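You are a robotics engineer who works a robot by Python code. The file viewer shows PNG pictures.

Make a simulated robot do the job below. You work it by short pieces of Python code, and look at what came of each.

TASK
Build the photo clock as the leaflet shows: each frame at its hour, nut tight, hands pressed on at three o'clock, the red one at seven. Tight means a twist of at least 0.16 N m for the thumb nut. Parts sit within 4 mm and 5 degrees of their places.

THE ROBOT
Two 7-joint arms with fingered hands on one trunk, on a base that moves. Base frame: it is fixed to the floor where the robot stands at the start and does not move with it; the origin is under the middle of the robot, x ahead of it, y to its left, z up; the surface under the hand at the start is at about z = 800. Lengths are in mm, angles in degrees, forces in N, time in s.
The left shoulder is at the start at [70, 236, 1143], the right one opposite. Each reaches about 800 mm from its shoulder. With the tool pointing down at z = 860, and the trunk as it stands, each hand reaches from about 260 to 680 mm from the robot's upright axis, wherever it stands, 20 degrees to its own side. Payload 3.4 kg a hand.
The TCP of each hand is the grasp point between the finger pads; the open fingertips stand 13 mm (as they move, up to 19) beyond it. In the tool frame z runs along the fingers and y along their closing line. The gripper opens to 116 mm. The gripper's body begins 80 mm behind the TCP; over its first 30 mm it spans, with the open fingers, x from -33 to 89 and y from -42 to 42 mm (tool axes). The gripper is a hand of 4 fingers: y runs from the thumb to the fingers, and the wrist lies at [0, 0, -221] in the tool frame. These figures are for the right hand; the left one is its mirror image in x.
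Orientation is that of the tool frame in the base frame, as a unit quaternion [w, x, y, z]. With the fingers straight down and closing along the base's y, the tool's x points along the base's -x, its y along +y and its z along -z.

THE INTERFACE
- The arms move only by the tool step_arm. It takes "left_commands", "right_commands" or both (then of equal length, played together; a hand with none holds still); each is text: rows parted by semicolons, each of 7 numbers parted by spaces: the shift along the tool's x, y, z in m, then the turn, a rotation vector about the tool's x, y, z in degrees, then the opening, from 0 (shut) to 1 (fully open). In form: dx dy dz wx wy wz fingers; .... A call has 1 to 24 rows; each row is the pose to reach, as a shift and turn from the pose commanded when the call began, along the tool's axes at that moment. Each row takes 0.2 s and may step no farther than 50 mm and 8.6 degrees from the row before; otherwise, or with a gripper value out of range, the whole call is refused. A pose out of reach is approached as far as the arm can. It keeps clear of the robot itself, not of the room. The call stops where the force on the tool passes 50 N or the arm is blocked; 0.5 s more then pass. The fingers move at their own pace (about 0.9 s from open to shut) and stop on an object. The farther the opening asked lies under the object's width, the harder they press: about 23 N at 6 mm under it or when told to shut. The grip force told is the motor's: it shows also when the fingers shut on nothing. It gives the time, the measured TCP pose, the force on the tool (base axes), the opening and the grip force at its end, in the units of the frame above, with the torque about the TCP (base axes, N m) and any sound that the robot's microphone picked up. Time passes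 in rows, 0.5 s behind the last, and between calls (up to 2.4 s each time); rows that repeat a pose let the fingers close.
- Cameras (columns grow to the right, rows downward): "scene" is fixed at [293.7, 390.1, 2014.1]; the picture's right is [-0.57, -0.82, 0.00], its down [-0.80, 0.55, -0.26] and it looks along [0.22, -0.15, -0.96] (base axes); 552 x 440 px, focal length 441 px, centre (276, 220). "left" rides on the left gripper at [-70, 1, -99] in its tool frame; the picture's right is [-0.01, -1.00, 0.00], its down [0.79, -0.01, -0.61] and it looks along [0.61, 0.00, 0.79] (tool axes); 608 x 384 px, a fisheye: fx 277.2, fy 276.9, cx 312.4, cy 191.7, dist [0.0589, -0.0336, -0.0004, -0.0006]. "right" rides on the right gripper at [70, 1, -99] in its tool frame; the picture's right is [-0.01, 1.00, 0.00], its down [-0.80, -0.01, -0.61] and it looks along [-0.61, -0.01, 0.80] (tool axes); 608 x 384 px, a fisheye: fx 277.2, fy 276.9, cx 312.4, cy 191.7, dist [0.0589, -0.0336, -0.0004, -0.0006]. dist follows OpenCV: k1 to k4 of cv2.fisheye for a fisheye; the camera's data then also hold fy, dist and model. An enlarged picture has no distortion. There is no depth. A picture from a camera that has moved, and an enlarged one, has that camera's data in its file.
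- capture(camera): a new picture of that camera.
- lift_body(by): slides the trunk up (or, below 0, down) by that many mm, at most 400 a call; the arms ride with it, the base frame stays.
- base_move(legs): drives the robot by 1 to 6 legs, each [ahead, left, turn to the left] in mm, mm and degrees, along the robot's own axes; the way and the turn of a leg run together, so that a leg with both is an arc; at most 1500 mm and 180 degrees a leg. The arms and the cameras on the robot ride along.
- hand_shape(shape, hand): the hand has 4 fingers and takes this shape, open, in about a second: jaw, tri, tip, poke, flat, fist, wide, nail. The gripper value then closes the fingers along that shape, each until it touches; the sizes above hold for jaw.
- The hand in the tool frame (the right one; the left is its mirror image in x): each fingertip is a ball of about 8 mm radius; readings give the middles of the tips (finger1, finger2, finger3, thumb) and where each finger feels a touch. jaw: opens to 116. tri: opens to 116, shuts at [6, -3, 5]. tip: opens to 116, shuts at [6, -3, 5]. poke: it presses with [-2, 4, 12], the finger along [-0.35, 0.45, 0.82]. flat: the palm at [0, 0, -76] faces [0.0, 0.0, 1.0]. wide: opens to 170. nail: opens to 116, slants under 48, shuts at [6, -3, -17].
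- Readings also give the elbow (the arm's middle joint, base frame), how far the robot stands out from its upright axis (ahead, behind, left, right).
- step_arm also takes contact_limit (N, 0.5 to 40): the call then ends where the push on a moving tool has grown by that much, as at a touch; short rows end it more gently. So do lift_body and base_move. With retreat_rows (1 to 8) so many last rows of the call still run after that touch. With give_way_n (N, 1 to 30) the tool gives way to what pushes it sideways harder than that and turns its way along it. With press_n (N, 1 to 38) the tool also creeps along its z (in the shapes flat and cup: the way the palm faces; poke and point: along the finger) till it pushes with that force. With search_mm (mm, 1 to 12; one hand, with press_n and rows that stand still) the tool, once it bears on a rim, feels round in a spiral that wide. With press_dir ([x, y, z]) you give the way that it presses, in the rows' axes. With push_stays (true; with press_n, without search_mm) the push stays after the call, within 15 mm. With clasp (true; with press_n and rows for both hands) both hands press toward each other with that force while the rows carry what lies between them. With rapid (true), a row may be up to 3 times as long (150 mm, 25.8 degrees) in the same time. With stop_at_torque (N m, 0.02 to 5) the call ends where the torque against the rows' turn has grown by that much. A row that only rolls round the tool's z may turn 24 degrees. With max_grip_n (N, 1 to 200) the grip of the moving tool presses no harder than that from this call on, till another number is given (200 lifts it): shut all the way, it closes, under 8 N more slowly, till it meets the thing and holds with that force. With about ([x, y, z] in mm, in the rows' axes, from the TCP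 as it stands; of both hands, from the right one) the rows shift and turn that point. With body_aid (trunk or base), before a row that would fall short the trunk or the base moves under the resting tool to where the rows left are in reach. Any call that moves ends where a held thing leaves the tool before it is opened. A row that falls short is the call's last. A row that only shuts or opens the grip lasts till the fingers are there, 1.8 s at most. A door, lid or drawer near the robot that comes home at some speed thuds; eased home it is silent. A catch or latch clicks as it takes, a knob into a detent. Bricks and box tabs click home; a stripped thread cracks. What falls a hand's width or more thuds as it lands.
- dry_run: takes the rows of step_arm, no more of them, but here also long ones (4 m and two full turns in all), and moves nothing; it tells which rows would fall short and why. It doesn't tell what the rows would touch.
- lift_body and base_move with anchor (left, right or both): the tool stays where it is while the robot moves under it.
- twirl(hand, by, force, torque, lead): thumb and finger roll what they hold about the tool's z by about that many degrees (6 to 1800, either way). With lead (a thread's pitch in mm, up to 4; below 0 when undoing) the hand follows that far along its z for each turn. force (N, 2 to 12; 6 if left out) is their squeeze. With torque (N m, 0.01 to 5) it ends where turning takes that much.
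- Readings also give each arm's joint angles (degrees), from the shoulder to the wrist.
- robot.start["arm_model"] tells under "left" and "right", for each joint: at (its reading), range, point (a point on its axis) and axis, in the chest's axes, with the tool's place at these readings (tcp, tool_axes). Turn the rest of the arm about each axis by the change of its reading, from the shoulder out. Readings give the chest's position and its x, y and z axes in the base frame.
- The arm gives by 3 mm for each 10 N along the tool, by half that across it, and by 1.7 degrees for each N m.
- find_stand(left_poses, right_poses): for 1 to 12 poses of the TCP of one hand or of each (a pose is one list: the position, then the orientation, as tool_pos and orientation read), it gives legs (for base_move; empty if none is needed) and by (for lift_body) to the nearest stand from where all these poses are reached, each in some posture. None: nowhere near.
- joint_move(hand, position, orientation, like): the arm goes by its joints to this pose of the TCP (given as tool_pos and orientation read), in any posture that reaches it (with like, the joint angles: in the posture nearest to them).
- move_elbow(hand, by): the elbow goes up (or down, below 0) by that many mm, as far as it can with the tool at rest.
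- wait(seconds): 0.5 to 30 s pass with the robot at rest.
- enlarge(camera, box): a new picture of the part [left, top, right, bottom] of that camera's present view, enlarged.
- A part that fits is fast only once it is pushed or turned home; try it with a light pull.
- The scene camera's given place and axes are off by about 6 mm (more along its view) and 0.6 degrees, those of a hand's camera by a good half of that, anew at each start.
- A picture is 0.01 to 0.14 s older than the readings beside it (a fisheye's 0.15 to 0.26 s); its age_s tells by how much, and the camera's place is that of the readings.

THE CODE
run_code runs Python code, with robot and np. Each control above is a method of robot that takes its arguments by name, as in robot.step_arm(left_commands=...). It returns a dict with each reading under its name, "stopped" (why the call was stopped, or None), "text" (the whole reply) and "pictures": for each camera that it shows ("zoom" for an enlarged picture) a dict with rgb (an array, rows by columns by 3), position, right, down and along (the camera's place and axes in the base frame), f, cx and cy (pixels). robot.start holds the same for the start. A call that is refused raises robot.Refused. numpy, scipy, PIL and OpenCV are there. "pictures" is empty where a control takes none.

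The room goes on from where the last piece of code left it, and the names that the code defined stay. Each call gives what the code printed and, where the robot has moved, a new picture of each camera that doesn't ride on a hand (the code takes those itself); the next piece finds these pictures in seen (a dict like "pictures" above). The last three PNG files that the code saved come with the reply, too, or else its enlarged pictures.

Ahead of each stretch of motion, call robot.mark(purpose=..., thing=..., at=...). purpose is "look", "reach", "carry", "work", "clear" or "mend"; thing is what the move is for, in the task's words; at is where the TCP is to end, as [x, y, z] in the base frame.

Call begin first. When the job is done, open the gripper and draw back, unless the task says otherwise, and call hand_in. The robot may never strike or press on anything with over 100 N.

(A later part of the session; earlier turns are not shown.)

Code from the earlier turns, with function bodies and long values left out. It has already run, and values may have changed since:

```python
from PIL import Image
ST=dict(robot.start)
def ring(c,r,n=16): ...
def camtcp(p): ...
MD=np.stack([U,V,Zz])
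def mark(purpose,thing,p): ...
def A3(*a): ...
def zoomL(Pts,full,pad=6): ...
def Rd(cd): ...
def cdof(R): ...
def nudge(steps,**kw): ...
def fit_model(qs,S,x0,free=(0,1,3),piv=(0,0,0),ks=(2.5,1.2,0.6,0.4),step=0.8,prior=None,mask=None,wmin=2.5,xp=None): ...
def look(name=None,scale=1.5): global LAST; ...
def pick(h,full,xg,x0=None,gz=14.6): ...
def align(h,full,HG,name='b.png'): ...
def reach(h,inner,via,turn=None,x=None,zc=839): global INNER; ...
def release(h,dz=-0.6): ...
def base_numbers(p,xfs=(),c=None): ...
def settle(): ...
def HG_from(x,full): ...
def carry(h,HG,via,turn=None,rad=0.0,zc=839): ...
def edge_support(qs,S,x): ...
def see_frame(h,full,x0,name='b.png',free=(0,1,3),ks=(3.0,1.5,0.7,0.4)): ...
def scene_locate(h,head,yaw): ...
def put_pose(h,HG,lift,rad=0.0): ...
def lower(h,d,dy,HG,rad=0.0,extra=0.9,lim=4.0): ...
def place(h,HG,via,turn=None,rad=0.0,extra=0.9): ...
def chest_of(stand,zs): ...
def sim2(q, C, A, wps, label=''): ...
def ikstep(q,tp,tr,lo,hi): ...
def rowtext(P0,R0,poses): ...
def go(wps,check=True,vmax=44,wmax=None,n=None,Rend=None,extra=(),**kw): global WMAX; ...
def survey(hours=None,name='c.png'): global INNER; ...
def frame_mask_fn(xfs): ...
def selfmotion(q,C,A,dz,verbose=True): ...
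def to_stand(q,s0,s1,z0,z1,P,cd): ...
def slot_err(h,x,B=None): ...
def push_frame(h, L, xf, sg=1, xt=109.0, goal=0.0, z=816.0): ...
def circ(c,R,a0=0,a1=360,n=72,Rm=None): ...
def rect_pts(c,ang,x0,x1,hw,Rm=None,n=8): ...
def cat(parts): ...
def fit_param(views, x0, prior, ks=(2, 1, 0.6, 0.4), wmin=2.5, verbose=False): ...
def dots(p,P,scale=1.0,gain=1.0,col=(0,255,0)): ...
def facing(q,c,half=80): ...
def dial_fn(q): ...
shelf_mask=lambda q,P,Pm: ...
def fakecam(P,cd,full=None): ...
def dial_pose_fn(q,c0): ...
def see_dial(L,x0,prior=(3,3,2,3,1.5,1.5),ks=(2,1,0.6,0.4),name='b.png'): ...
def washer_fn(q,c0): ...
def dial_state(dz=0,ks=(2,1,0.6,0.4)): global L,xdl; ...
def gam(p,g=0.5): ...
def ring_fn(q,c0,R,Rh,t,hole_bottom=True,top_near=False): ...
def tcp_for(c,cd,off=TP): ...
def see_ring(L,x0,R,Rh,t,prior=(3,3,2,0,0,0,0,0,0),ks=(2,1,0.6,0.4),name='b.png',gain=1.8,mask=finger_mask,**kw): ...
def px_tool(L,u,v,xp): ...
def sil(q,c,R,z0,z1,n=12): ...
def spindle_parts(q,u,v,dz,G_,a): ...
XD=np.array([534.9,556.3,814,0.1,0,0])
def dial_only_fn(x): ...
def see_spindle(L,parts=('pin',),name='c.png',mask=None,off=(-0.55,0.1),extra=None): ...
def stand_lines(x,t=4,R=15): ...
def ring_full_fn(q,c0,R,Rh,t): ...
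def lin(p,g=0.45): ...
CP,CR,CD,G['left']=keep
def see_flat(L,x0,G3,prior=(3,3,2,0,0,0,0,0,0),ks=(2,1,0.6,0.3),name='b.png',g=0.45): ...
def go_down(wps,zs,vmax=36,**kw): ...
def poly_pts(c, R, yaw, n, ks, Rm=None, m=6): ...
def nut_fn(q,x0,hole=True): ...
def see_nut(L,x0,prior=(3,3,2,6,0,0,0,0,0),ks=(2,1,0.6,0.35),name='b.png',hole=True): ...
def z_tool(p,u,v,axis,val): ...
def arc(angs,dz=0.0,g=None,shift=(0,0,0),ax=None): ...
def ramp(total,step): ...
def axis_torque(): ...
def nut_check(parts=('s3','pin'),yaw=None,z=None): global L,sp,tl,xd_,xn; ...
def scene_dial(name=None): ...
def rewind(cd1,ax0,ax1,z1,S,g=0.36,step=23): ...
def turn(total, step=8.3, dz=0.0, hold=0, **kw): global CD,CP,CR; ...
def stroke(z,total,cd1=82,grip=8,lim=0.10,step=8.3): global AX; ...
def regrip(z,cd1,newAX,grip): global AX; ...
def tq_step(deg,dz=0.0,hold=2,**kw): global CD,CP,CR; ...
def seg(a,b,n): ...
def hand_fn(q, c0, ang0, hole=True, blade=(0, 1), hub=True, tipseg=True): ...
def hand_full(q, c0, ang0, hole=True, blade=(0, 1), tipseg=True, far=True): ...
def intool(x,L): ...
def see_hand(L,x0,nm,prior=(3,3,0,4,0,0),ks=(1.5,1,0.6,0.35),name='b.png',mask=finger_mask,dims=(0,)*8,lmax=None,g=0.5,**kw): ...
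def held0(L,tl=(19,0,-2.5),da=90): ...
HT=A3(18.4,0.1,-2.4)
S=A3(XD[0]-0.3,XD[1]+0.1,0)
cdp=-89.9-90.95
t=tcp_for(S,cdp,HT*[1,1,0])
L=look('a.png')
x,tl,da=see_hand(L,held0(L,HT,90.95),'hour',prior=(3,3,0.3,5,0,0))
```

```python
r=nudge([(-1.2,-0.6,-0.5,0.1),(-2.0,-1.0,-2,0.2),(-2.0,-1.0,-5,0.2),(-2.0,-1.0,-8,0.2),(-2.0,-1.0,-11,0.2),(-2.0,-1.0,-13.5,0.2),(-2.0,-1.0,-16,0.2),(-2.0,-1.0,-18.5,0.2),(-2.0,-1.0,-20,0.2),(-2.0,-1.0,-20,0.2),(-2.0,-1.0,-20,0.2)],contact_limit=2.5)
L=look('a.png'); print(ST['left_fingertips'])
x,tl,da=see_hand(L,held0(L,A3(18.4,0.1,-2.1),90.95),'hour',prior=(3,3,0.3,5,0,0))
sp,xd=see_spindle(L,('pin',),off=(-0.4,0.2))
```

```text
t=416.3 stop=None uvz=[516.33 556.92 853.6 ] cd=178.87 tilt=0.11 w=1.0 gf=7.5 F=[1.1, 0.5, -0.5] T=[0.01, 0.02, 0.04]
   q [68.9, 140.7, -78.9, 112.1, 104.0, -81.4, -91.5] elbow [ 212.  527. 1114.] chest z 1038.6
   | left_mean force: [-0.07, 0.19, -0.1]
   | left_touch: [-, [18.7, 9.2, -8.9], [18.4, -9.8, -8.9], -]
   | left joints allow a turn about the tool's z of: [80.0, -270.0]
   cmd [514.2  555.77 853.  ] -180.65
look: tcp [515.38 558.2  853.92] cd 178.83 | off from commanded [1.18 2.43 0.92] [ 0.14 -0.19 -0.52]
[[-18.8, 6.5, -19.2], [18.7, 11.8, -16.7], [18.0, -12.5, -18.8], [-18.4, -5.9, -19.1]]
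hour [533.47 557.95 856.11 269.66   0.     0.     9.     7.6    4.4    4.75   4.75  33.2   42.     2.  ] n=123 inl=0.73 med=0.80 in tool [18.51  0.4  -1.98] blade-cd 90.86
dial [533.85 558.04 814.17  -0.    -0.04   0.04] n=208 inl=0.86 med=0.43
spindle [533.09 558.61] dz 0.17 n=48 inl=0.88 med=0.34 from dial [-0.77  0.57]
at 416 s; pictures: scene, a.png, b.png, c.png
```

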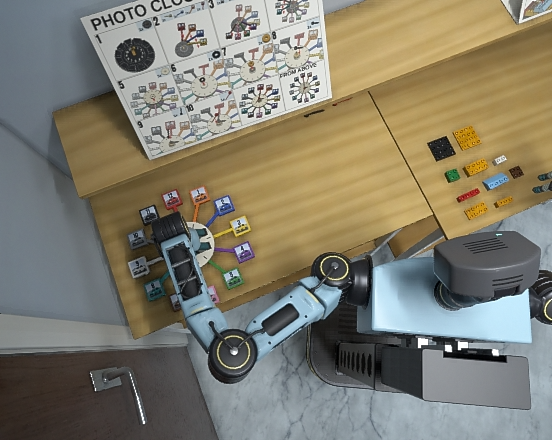

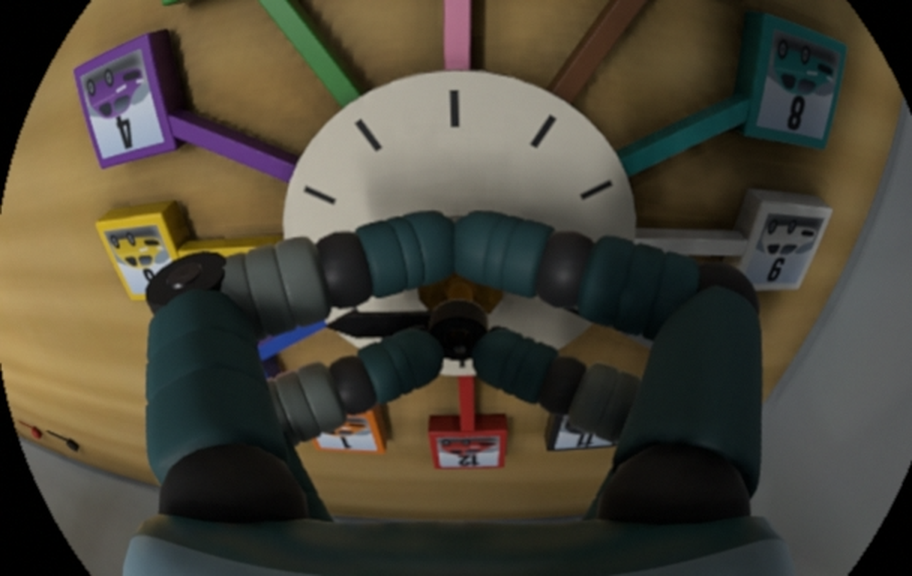

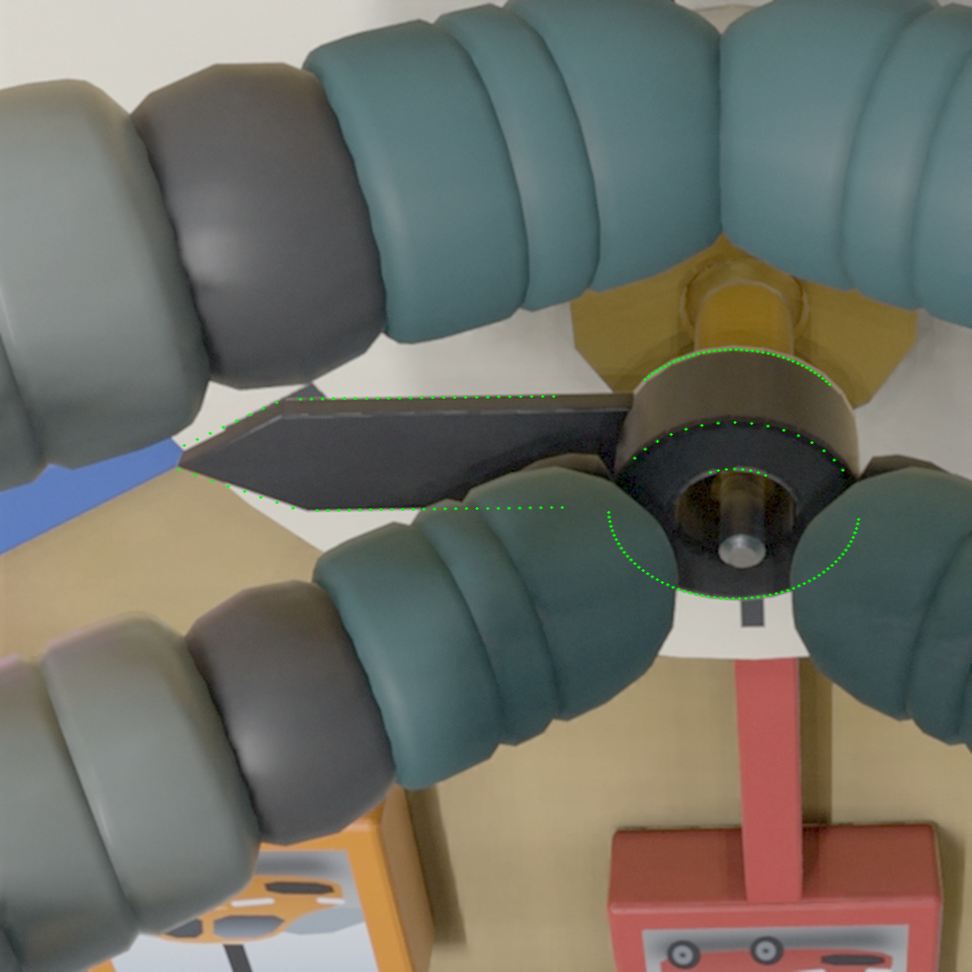

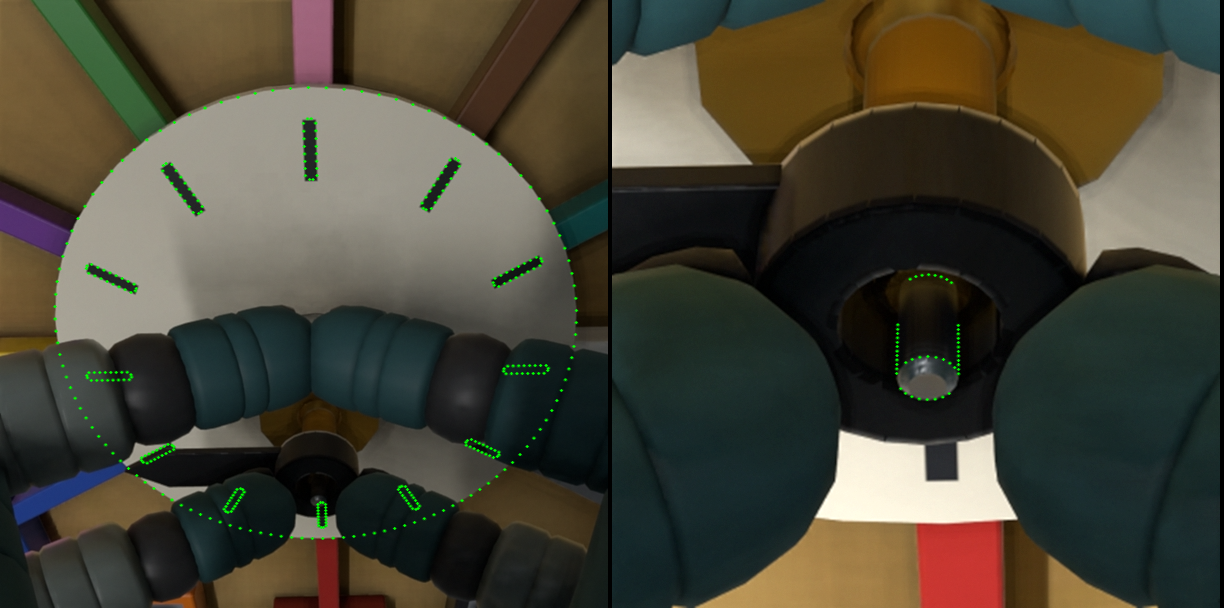

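```python
mark('work','short black hour hand',(CP[0],CP[1],838))
r=nudge([(-0.3,0.35,z,0.2) for z in(-0.8,-2.2,-3.6,-4.8,-6,-7.4,-9,-10.6,-12,-13.2,-14.2,-15,-15.6,-15.6,-15.6)],contact_limit=3.0)
L=look('a.png'); print(ST['left_fingertips'])
x,tl,da=see_hand(L,held0(L,A3(18.4,0.1,-2.1),90.95),'hour',prior=(3,3,0.3,5,0,0))
sp,xd=see_spindle(L,('s3','pin'),off=(-0.6,0.4))
```

```text
t=419.1 stop=stopped in row 11 (left hand): the force on the tool changed by as much as was asked; the commanded pose now lies on the row's line, as far along as the tool got uvz=[514.66 557.6  842.3 ] cd=179.21 tilt=0.23 w=0.6 gf=8.2 F=[-0.4, -2.2, 1.2] T=[0.02, -0.02, -0.01]
   q [68.9, 140.4, -80.7, 112.3, 103.2, -79.7, -91.0] elbow [ 215.  528. 1109.] chest z 1038.6
   | left_touch: [-, [18.5, 7.6, -10.9], [19.7, -3.1, -17.1], -]
   | left joints allow a turn about the tool's z of: [80.0, -270.0]
   | stopped in row 11 (left hand): the force on the tool changed by as much as was asked; the commanded pose now lies on the row's line, as far along as the tool got
   cmd [514.66 557.6  842.3 ] -180.79
look: tcp [514.45 557.32 842.29] cd 179.21 | off from commanded [-0.21 -0.28 -0.01] [ 0.19 -0.09 -0.34]
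[[-18.8, 6.5, -19.2], [19.3, 11.0, -17.9], [18.3, -8.3, -18.8], [-18.4, -5.9, -19.1]]
hour [533.62 557.82 844.59 270.94   0.     0.     9.     7.6    4.4    4.75   4.75  33.2   42.     2.  ] n=105 inl=0.70 med=0.73 in tool [19.26 -0.89 -2.25] blade-cd 91.73
dial [534.13 556.54 813.24   0.03  -0.03  -0.02] n=177 inl=0.88 med=0.43
spindle [533.65 557.23] dz -0.76 n=62 inl=0.63 med=1.00 from dial [-0.47  0.7 ]
at 420 s; pictures: scene, a.png, b.png, c.png
```

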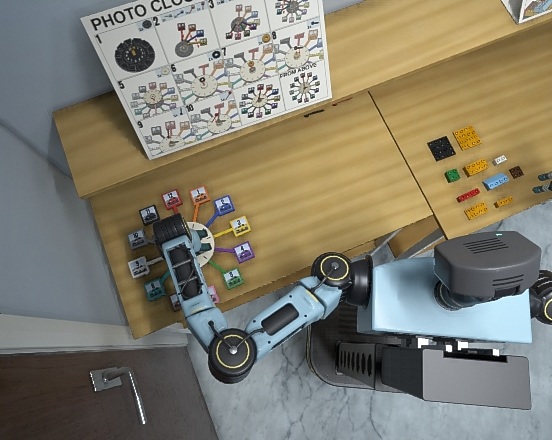

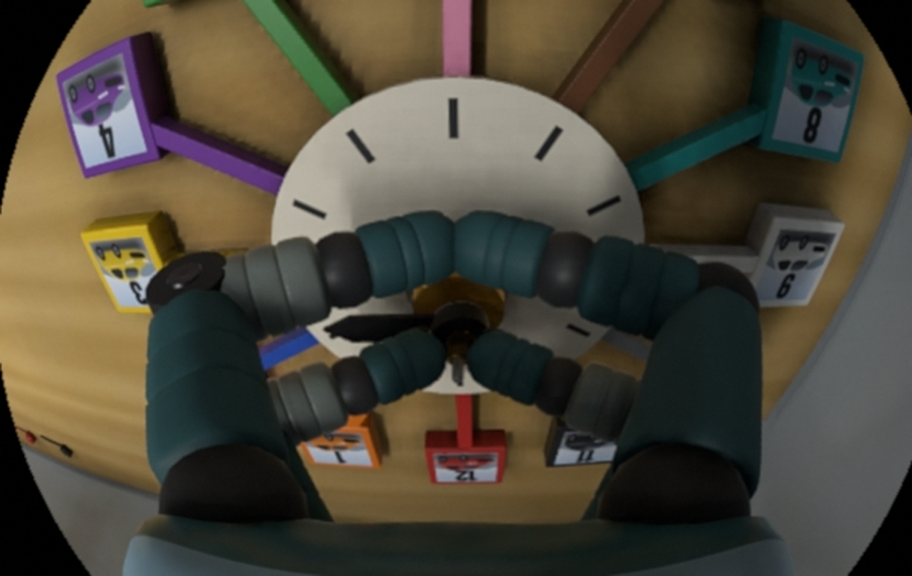

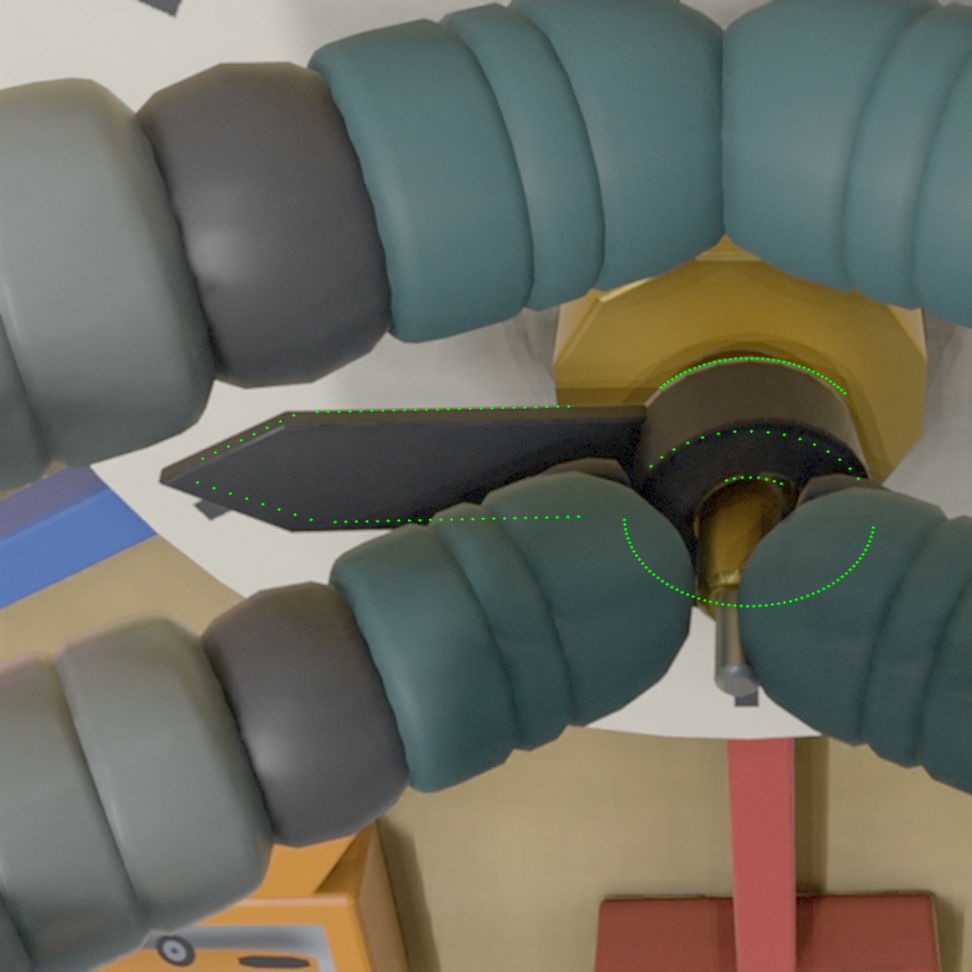

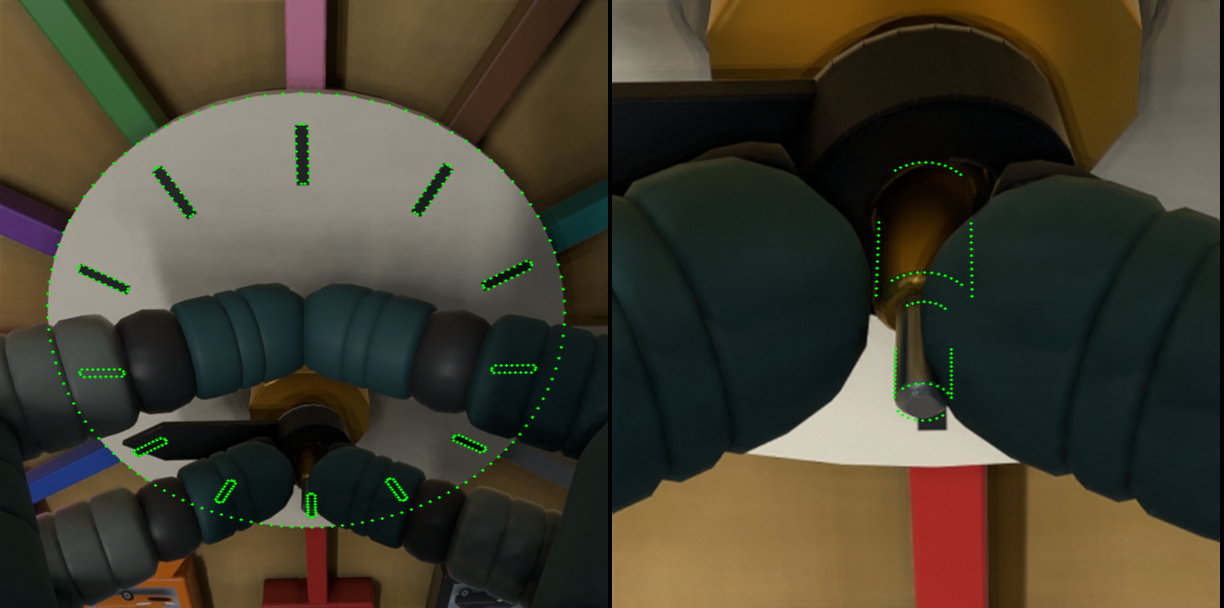

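```python
x0=x.copy(); x0[4]=-6
x,tl,da=see_hand(L,x0,'hour',prior=(3,3,2,5,10,5),ks=(2.5,1.5,1,0.6,0.35))
x0=x.copy(); x0[:2]=sp[:2]; x2,tl,da=see_hand(L,x0,'hour',prior=(0.4,1.0,3,5,10,5),ks=(1.5,1,0.6,0.35))
p=zoomL(ring(A3(sp[0],sp[1],848),15),L); Image.fromarray(gam(p,0.4)).resize((1000,1000),Image.LANCZOS).save('a.png')
print(ST['left_touch'])
```

```text
hour [533.67 557.33 845.21 266.1   -5.59   5.31   9.     7.6    4.4    4.75   4.75  33.2   42.     2.  ] n=105 inl=0.90 med=0.34 in tool [19.32 -0.4  -2.88] blade-cd 86.89
hour [533.77 557.27 845.   265.93  -5.82   4.91   9.     7.6    4.4    4.75   4.75  33.2   42.     2.  ] n=106 inl=0.88 med=0.37 in tool [19.42 -0.34 -2.66] blade-cd 86.72
[None, [18.5, 7.6, -10.9], [19.7, -3.1, -17.1], None]
at 420 s; pictures: b.png, a.png
```

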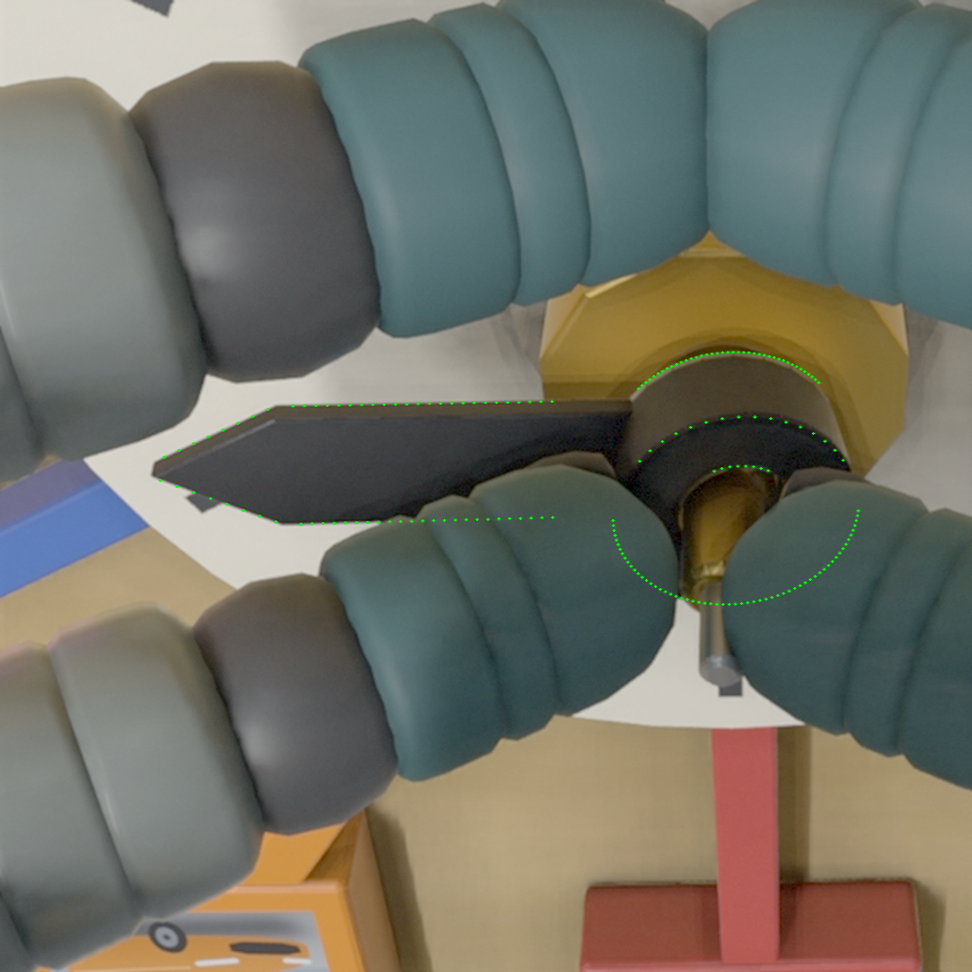

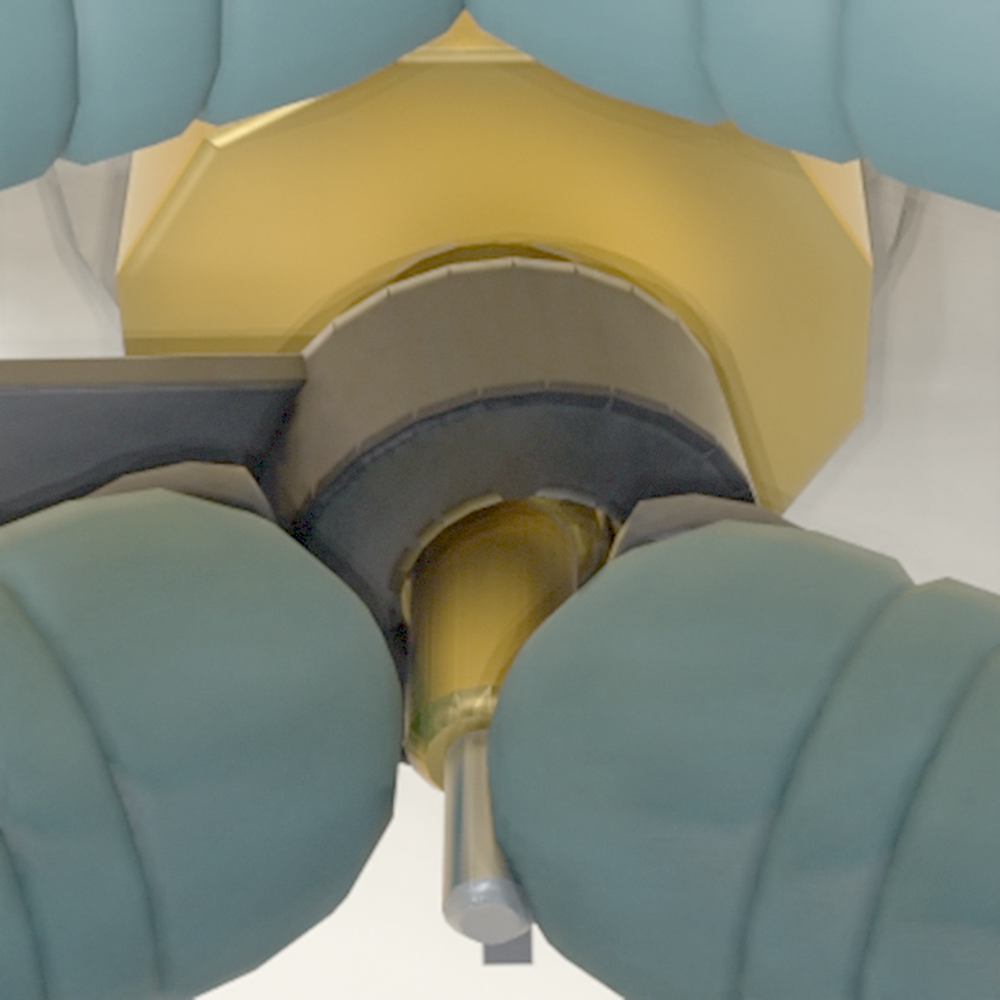

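```python
mark('mend','short black hour hand',CP)
r=nudge([(0,0,0.3,0,0.17)]*3); print(ST['left_fingertips'])
L=look('a.png')
sp,xd=see_spindle(L,('s3','pin'),off=(-0.6,0.5))
x0=np.r_[sp[:2],844,269,-2,0]; x,tl,da=see_hand(L,x0,'hour',prior=(0.5,1,3,5,8,4),ks=(3,2,1.5,1,0.6,0.35))
print('above seat',x[2]-sp[2]-841.45)
```

```text
t=421.0 stop=None uvz=[514.83 556.31 843.9 ] cd=179.33 tilt=0.26 w=19.8 gf=0.0 F=[0.2, 0.0, -0.3] T=[0.0, 0.0, 0.0]
   q [68.9, 140.4, -80.6, 112.4, 103.2, -79.8, -90.9] elbow [ 215.  528. 1109.] chest z 1038.6
   | left_mean force: [0.28, 0.21, -0.37]
   | left joints allow a turn about the tool's z of: [80.0, -270.0]
   cmd [514.66 557.6  842.6 ] -180.45
[[-19.5, 18.0, -16.3], [19.5, 18.5, -17.3], [19.2, -18.2, -16.8], [-18.8, -18.0, -17.4]]
look: tcp [514.79 557.07 843.07] cd 179.29 | off from commanded [ 0.12 -0.53  0.47] [ 0.17 -0.16 -0.25]
dial [534.14 556.44 813.21   0.03  -0.    -0.04] n=216 inl=0.90 med=0.44
spindle [533.38 557.11] dz -0.79 n=96 inl=0.59 med=1.21 from dial [-0.76  0.68]
hour [533.16 556.78 842.05 276.5   -0.36  -0.81   9.     7.6    4.4    4.75   4.75  33.2   42.     2.  ] n=132 inl=0.82 med=0.53 in tool [18.39  0.39  0.72] blade-cd 97.23
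above seat 1.3981437453570607
at 421 s; pictures: scene, a.png, c.png, b.png
```

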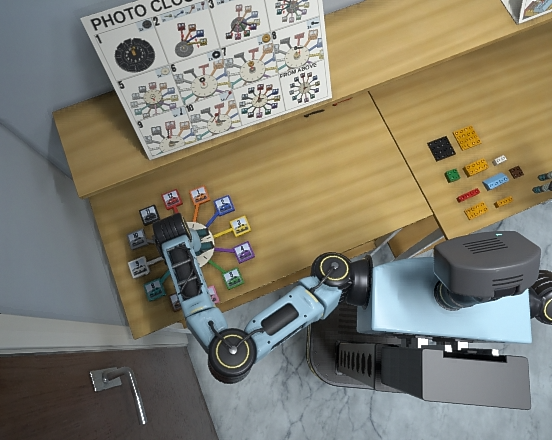

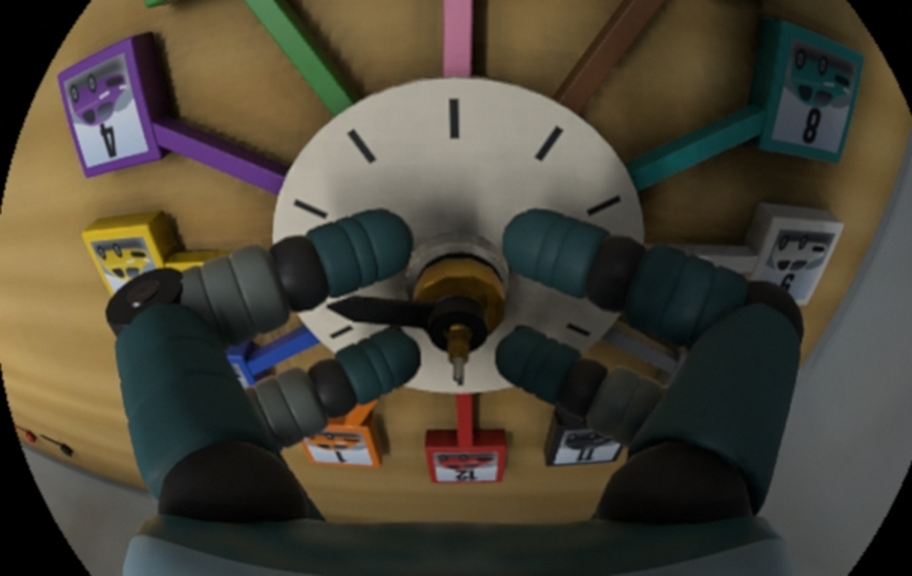

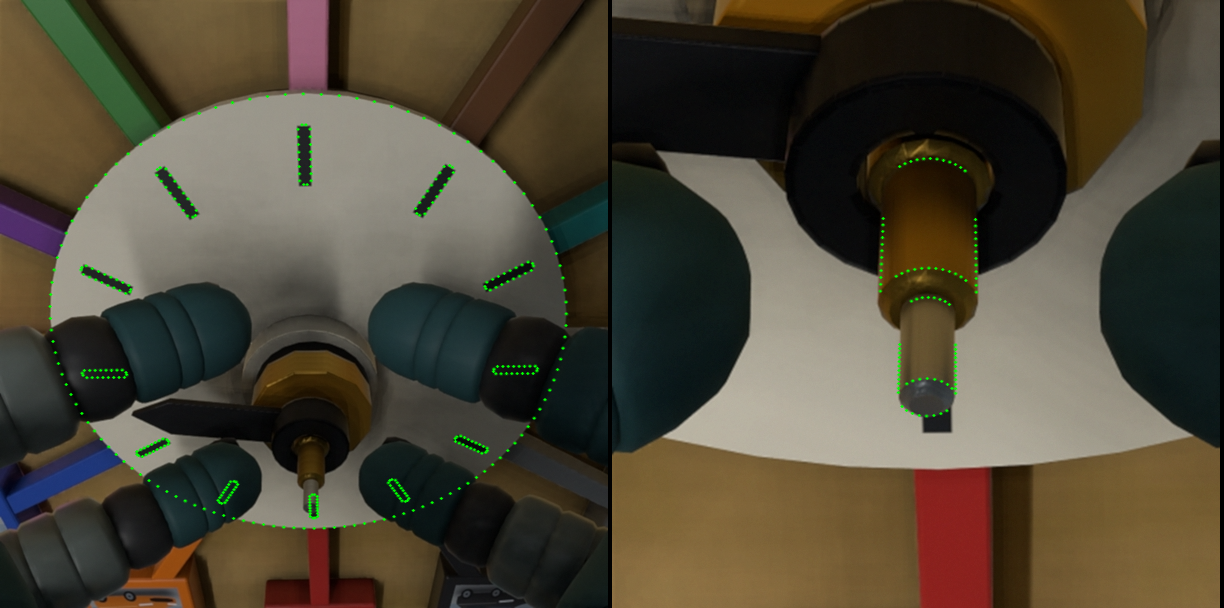

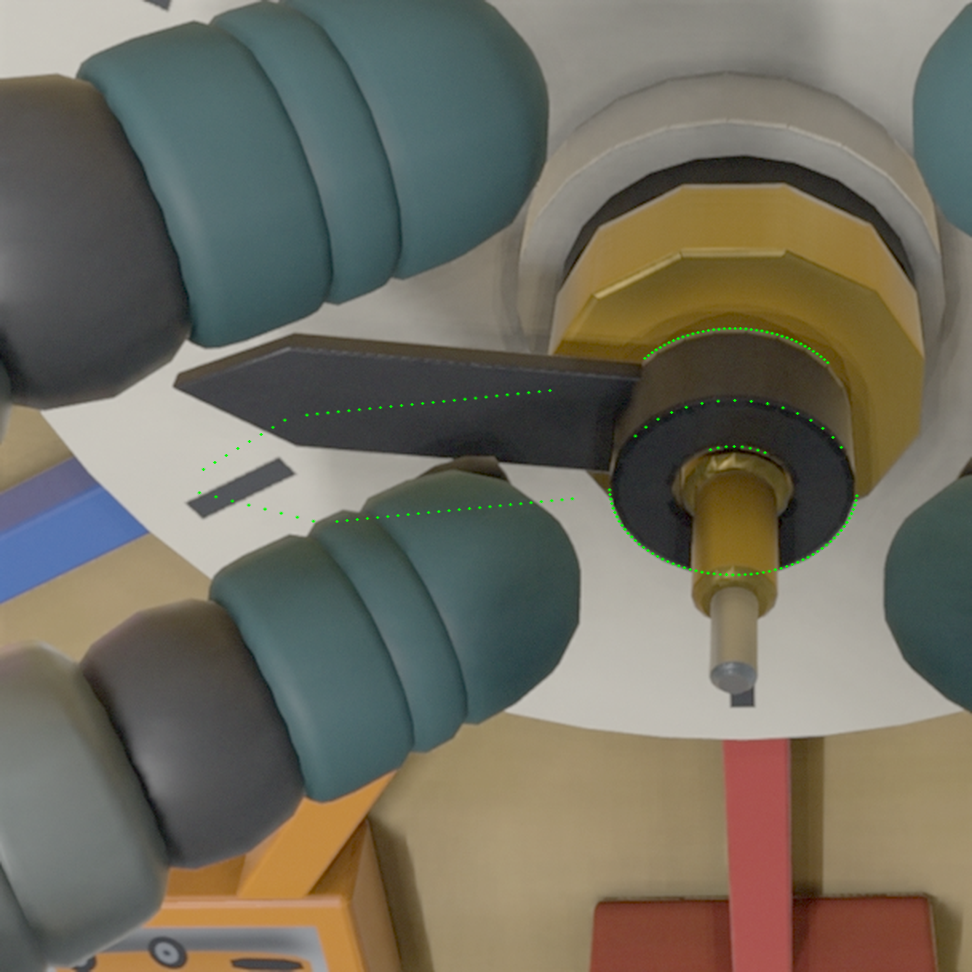

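```python
x0=np.r_[sp[:2],842.1,263,0,0]; x,tl,da=see_hand(L,x0,'hour',prior=(0.5,0.5,3,5,3,1),ks=(1.5,1,0.6,0.35))
print('above seat',x[2]-sp[2]-841.45)
sp2,xd=see_spindle(L,('pin',),off=(-0.6,0.5))
p=zoomL(ring(A3(sp[0],sp[1],848),11),L); Image.fromarray(gam(p,0.35)).resize((1000,1000),Image.LANCZOS).save('a.png')
```

```text
hour [533.57 556.98 841.68 264.08   1.61  -0.26   9.     7.6    4.4    4.75   4.75  33.2   42.     2.  ] n=187 inl=0.85 med=0.36 in tool [18.8   0.19  1.09] blade-cd 84.81
above seat 1.0261603343661818
dial [534.14 556.44 813.2    0.03  -0.    -0.04] n=216 inl=0.90 med=0.43
spindle [533.33 557.08] dz -0.8 n=48 inl=0.81 med=1.26 from dial [-0.82  0.65]
at 421 s; pictures: b.png, c.png, a.png
```

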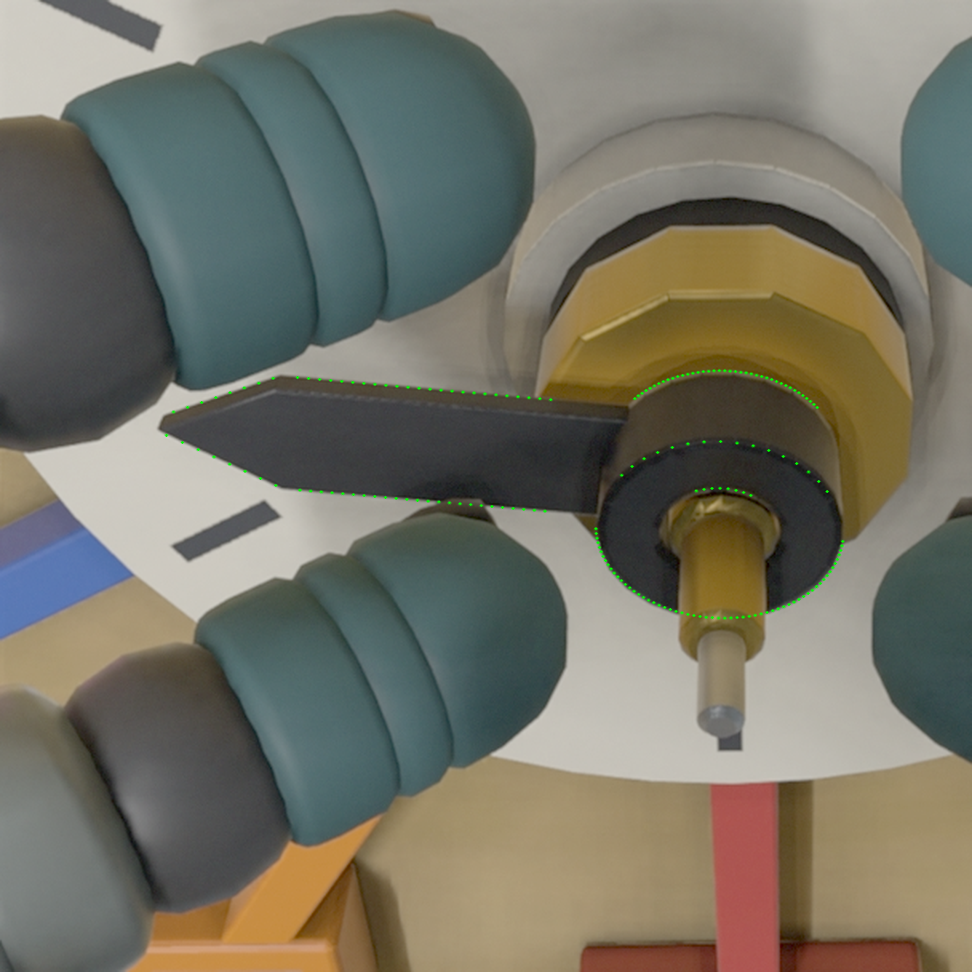

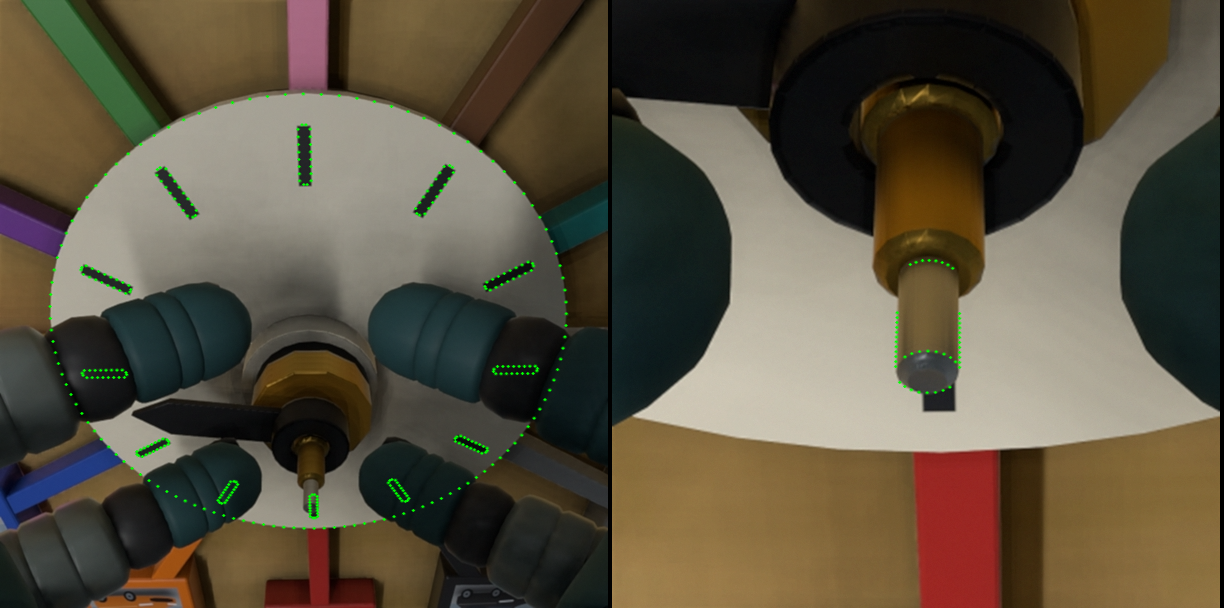

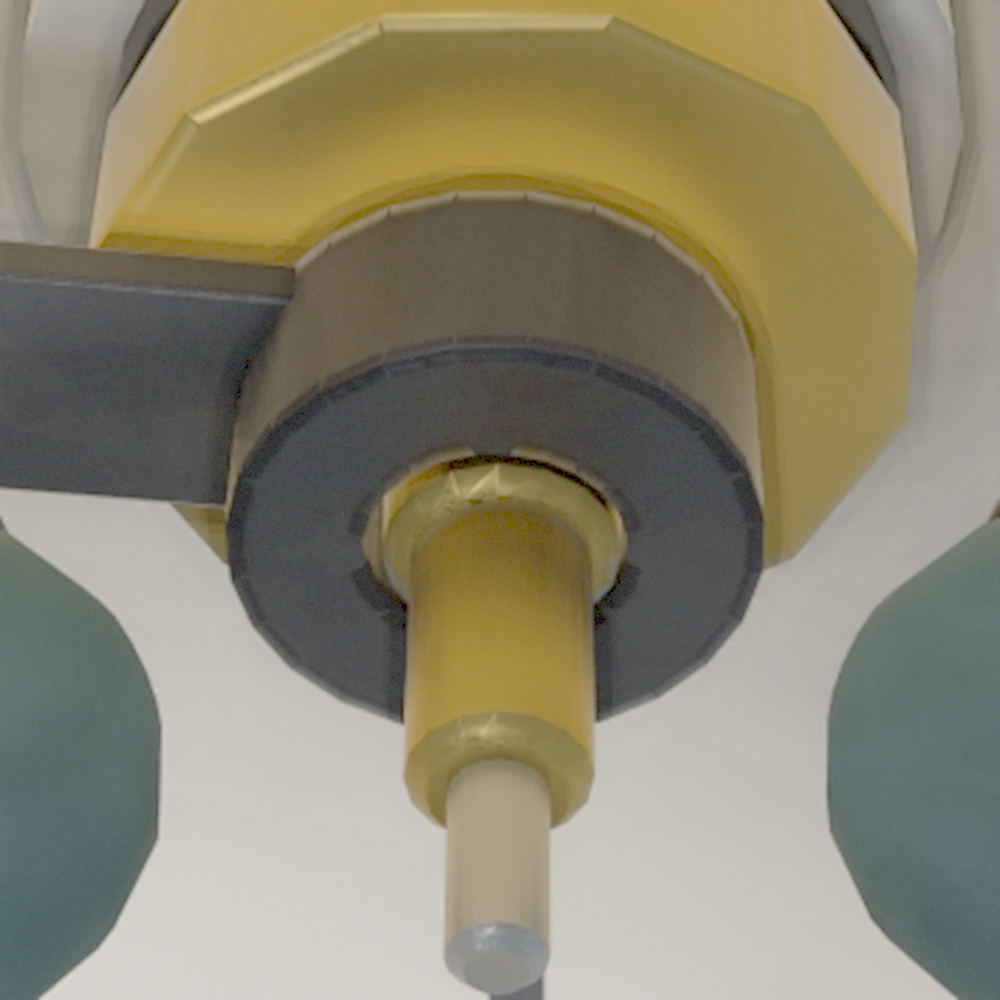

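```python
r=nudge([(0.2,-0.1,-2.5,0),(0.2,-0.1,-4.6,0),(0.2,-0.1,-5.0,0)]+[(0.2,-0.1,-5.0,0,0.0)]*5,max_grip_n=8); print(ST['left_fingertips'])
L=look('a.png')
sp,xd=see_spindle(L,('pin',),off=(-0.6,0.5))
for a0 in(264,270):
    x0=np.r_[sp[:2],841.45+sp[2]+1,a0,0,0]; x,tl,da=see_hand(L,x0,'hour',prior=(0.5,0.5,3,5,3,1),ks=(2,1.5,1,0.6,0.35))
print('above seat',x[2]-sp[2]-841.45)
```

```text
t=423.5 stop=None uvz=[516.45 558.37 838.8 ] cd=179.33 tilt=0.32 w=1.8 gf=8.3 F=[0.0, -0.8, 0.0] T=[-0.02, -0.01, 0.02]
   q [69.0, 140.2, -81.4, 112.3, 102.9, -79.1, -90.8] elbow [ 214.  527. 1111.] chest z 1038.6
   | left_mean force: [0.62, -0.42, 0.31]
   | left_touch: [-, [18.8, 9.2, -8.1], [20.8, -9.6, -8.0], -]
   | left joints allow a turn about the tool's z of: [80.0, -270.0]
   | heard: snap
   cmd [514.86 557.5  837.6 ] -180.45
[[-18.9, 6.1, -19.3], [18.6, 12.2, -17.1], [18.7, -11.2, -17.1], [-18.9, -5.4, -19.0]]
look: tcp [516.03 557.9  838.63] cd 179.28 | off from commanded [1.16 0.39 1.03] [ 0.17 -0.17 -0.27]
dial [534.68 556.54 813.45   0.01   0.04  -0.03] n=196 inl=0.88 med=0.41
spindle [533.89 557.17] dz -0.55 n=48 inl=0.77 med=1.13 from dial [-0.8   0.63]
hour [534.25 557.32 841.6  262.46   1.67   1.31   9.     7.6    4.4    4.75   4.75  33.2   42.     2.  ] n=120 inl=0.82 med=0.62 in tool [18.42  0.12 -3.  ] blade-cd 83.21
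hour [533.54 557.09 842.67 265.39  -0.01   3.08   9.     7.6    4.4    4.75   4.75  33.2   42.     2.  ] n=107 inl=0.76 med=0.55 in tool [17.71  0.36 -4.07] blade-cd 86.14
above seat 1.7693435645926456
at 424 s; pictures: scene, a.png, c.png, b.png
```

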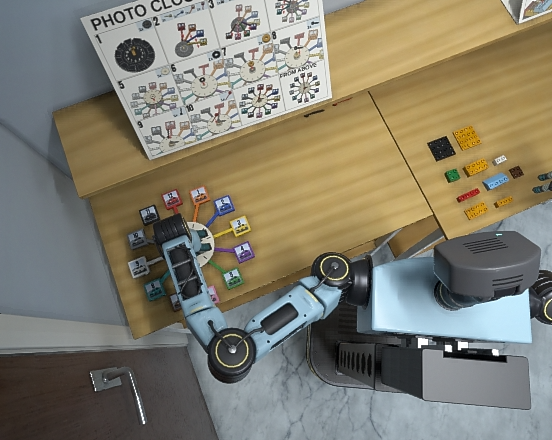

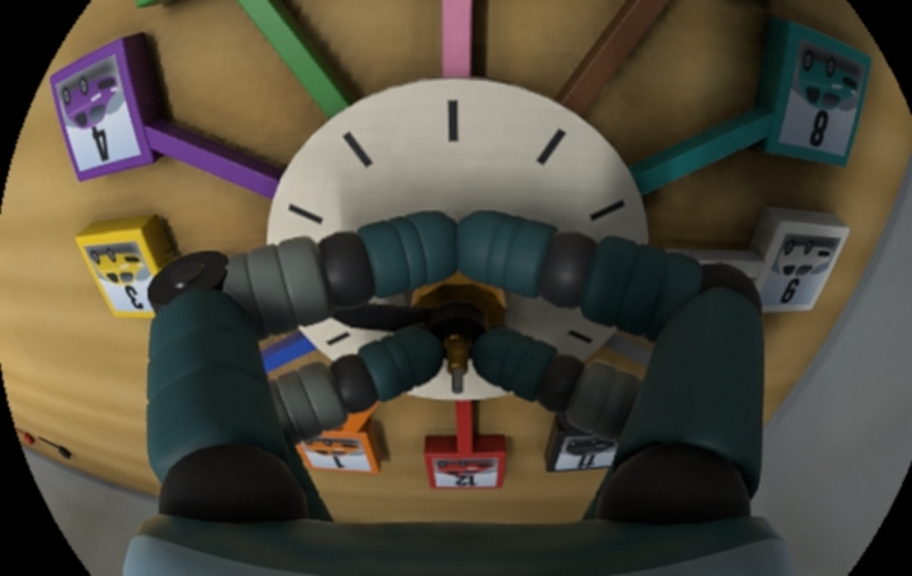

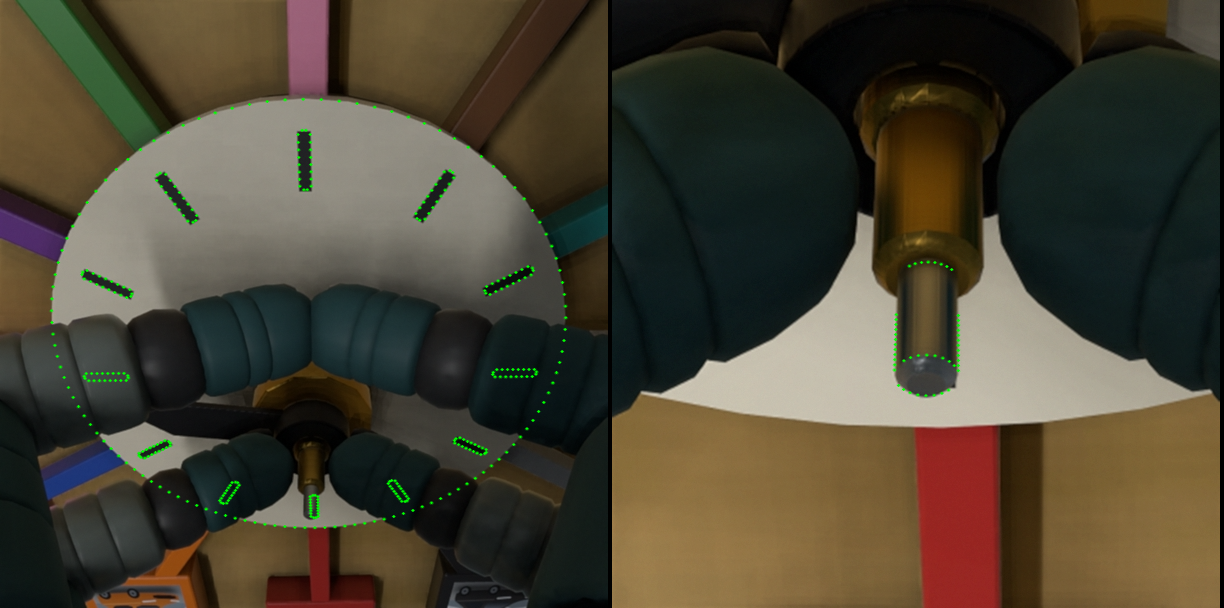

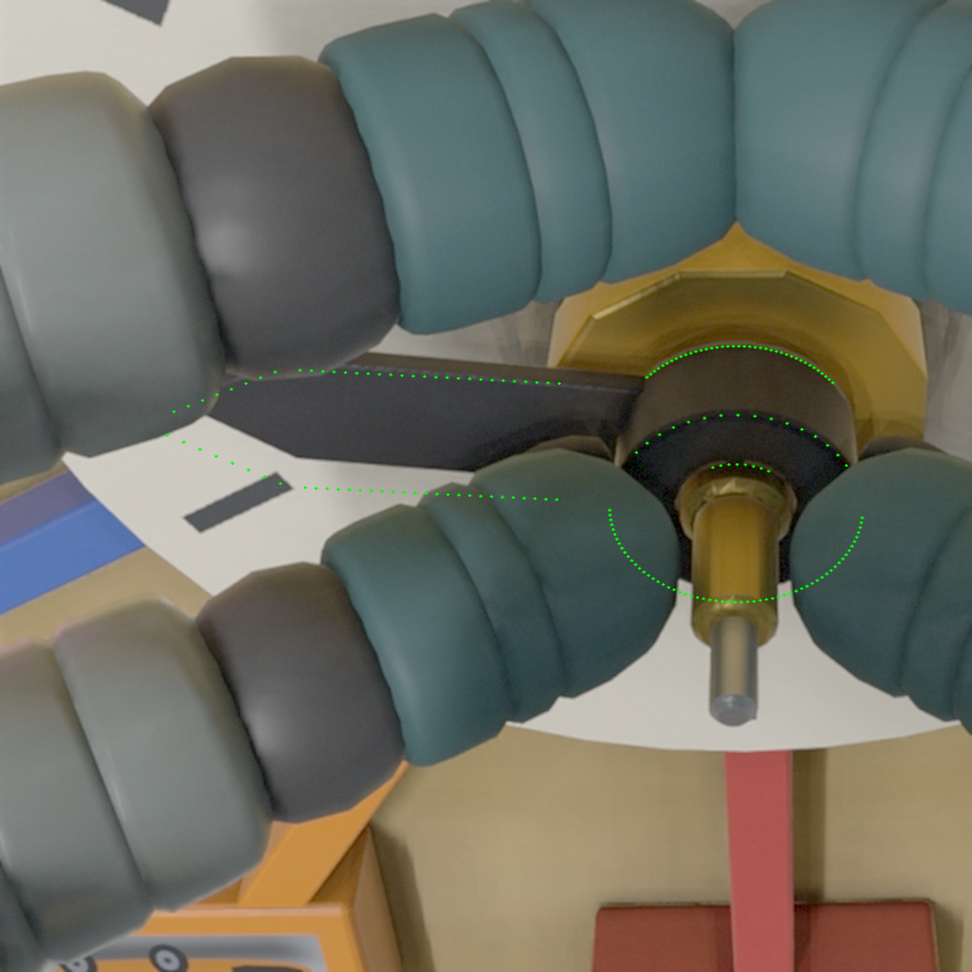

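```python
x0=np.r_[sp[:2],841.45+sp[2]+0.2,262,0,0]; x,tl,da=see_hand(L,x0,'hour',prior=(0.3,0.3,3,5,1,0.3),ks=(1.5,1,0.6,0.35),name='c.png'); print('above seat',x[2]-sp[2]-841.45)
```

```text
hour [533.9  557.35 841.29 263.51   1.34  -0.17   9.     7.6    4.4    4.75   4.75  33.2   42.     2.  ] n=120 inl=0.81 med=0.58 in tool [18.07  0.1  -2.69] blade-cd 84.26
above seat 0.3933428876053995
at 424 s; pictures: c.png
```

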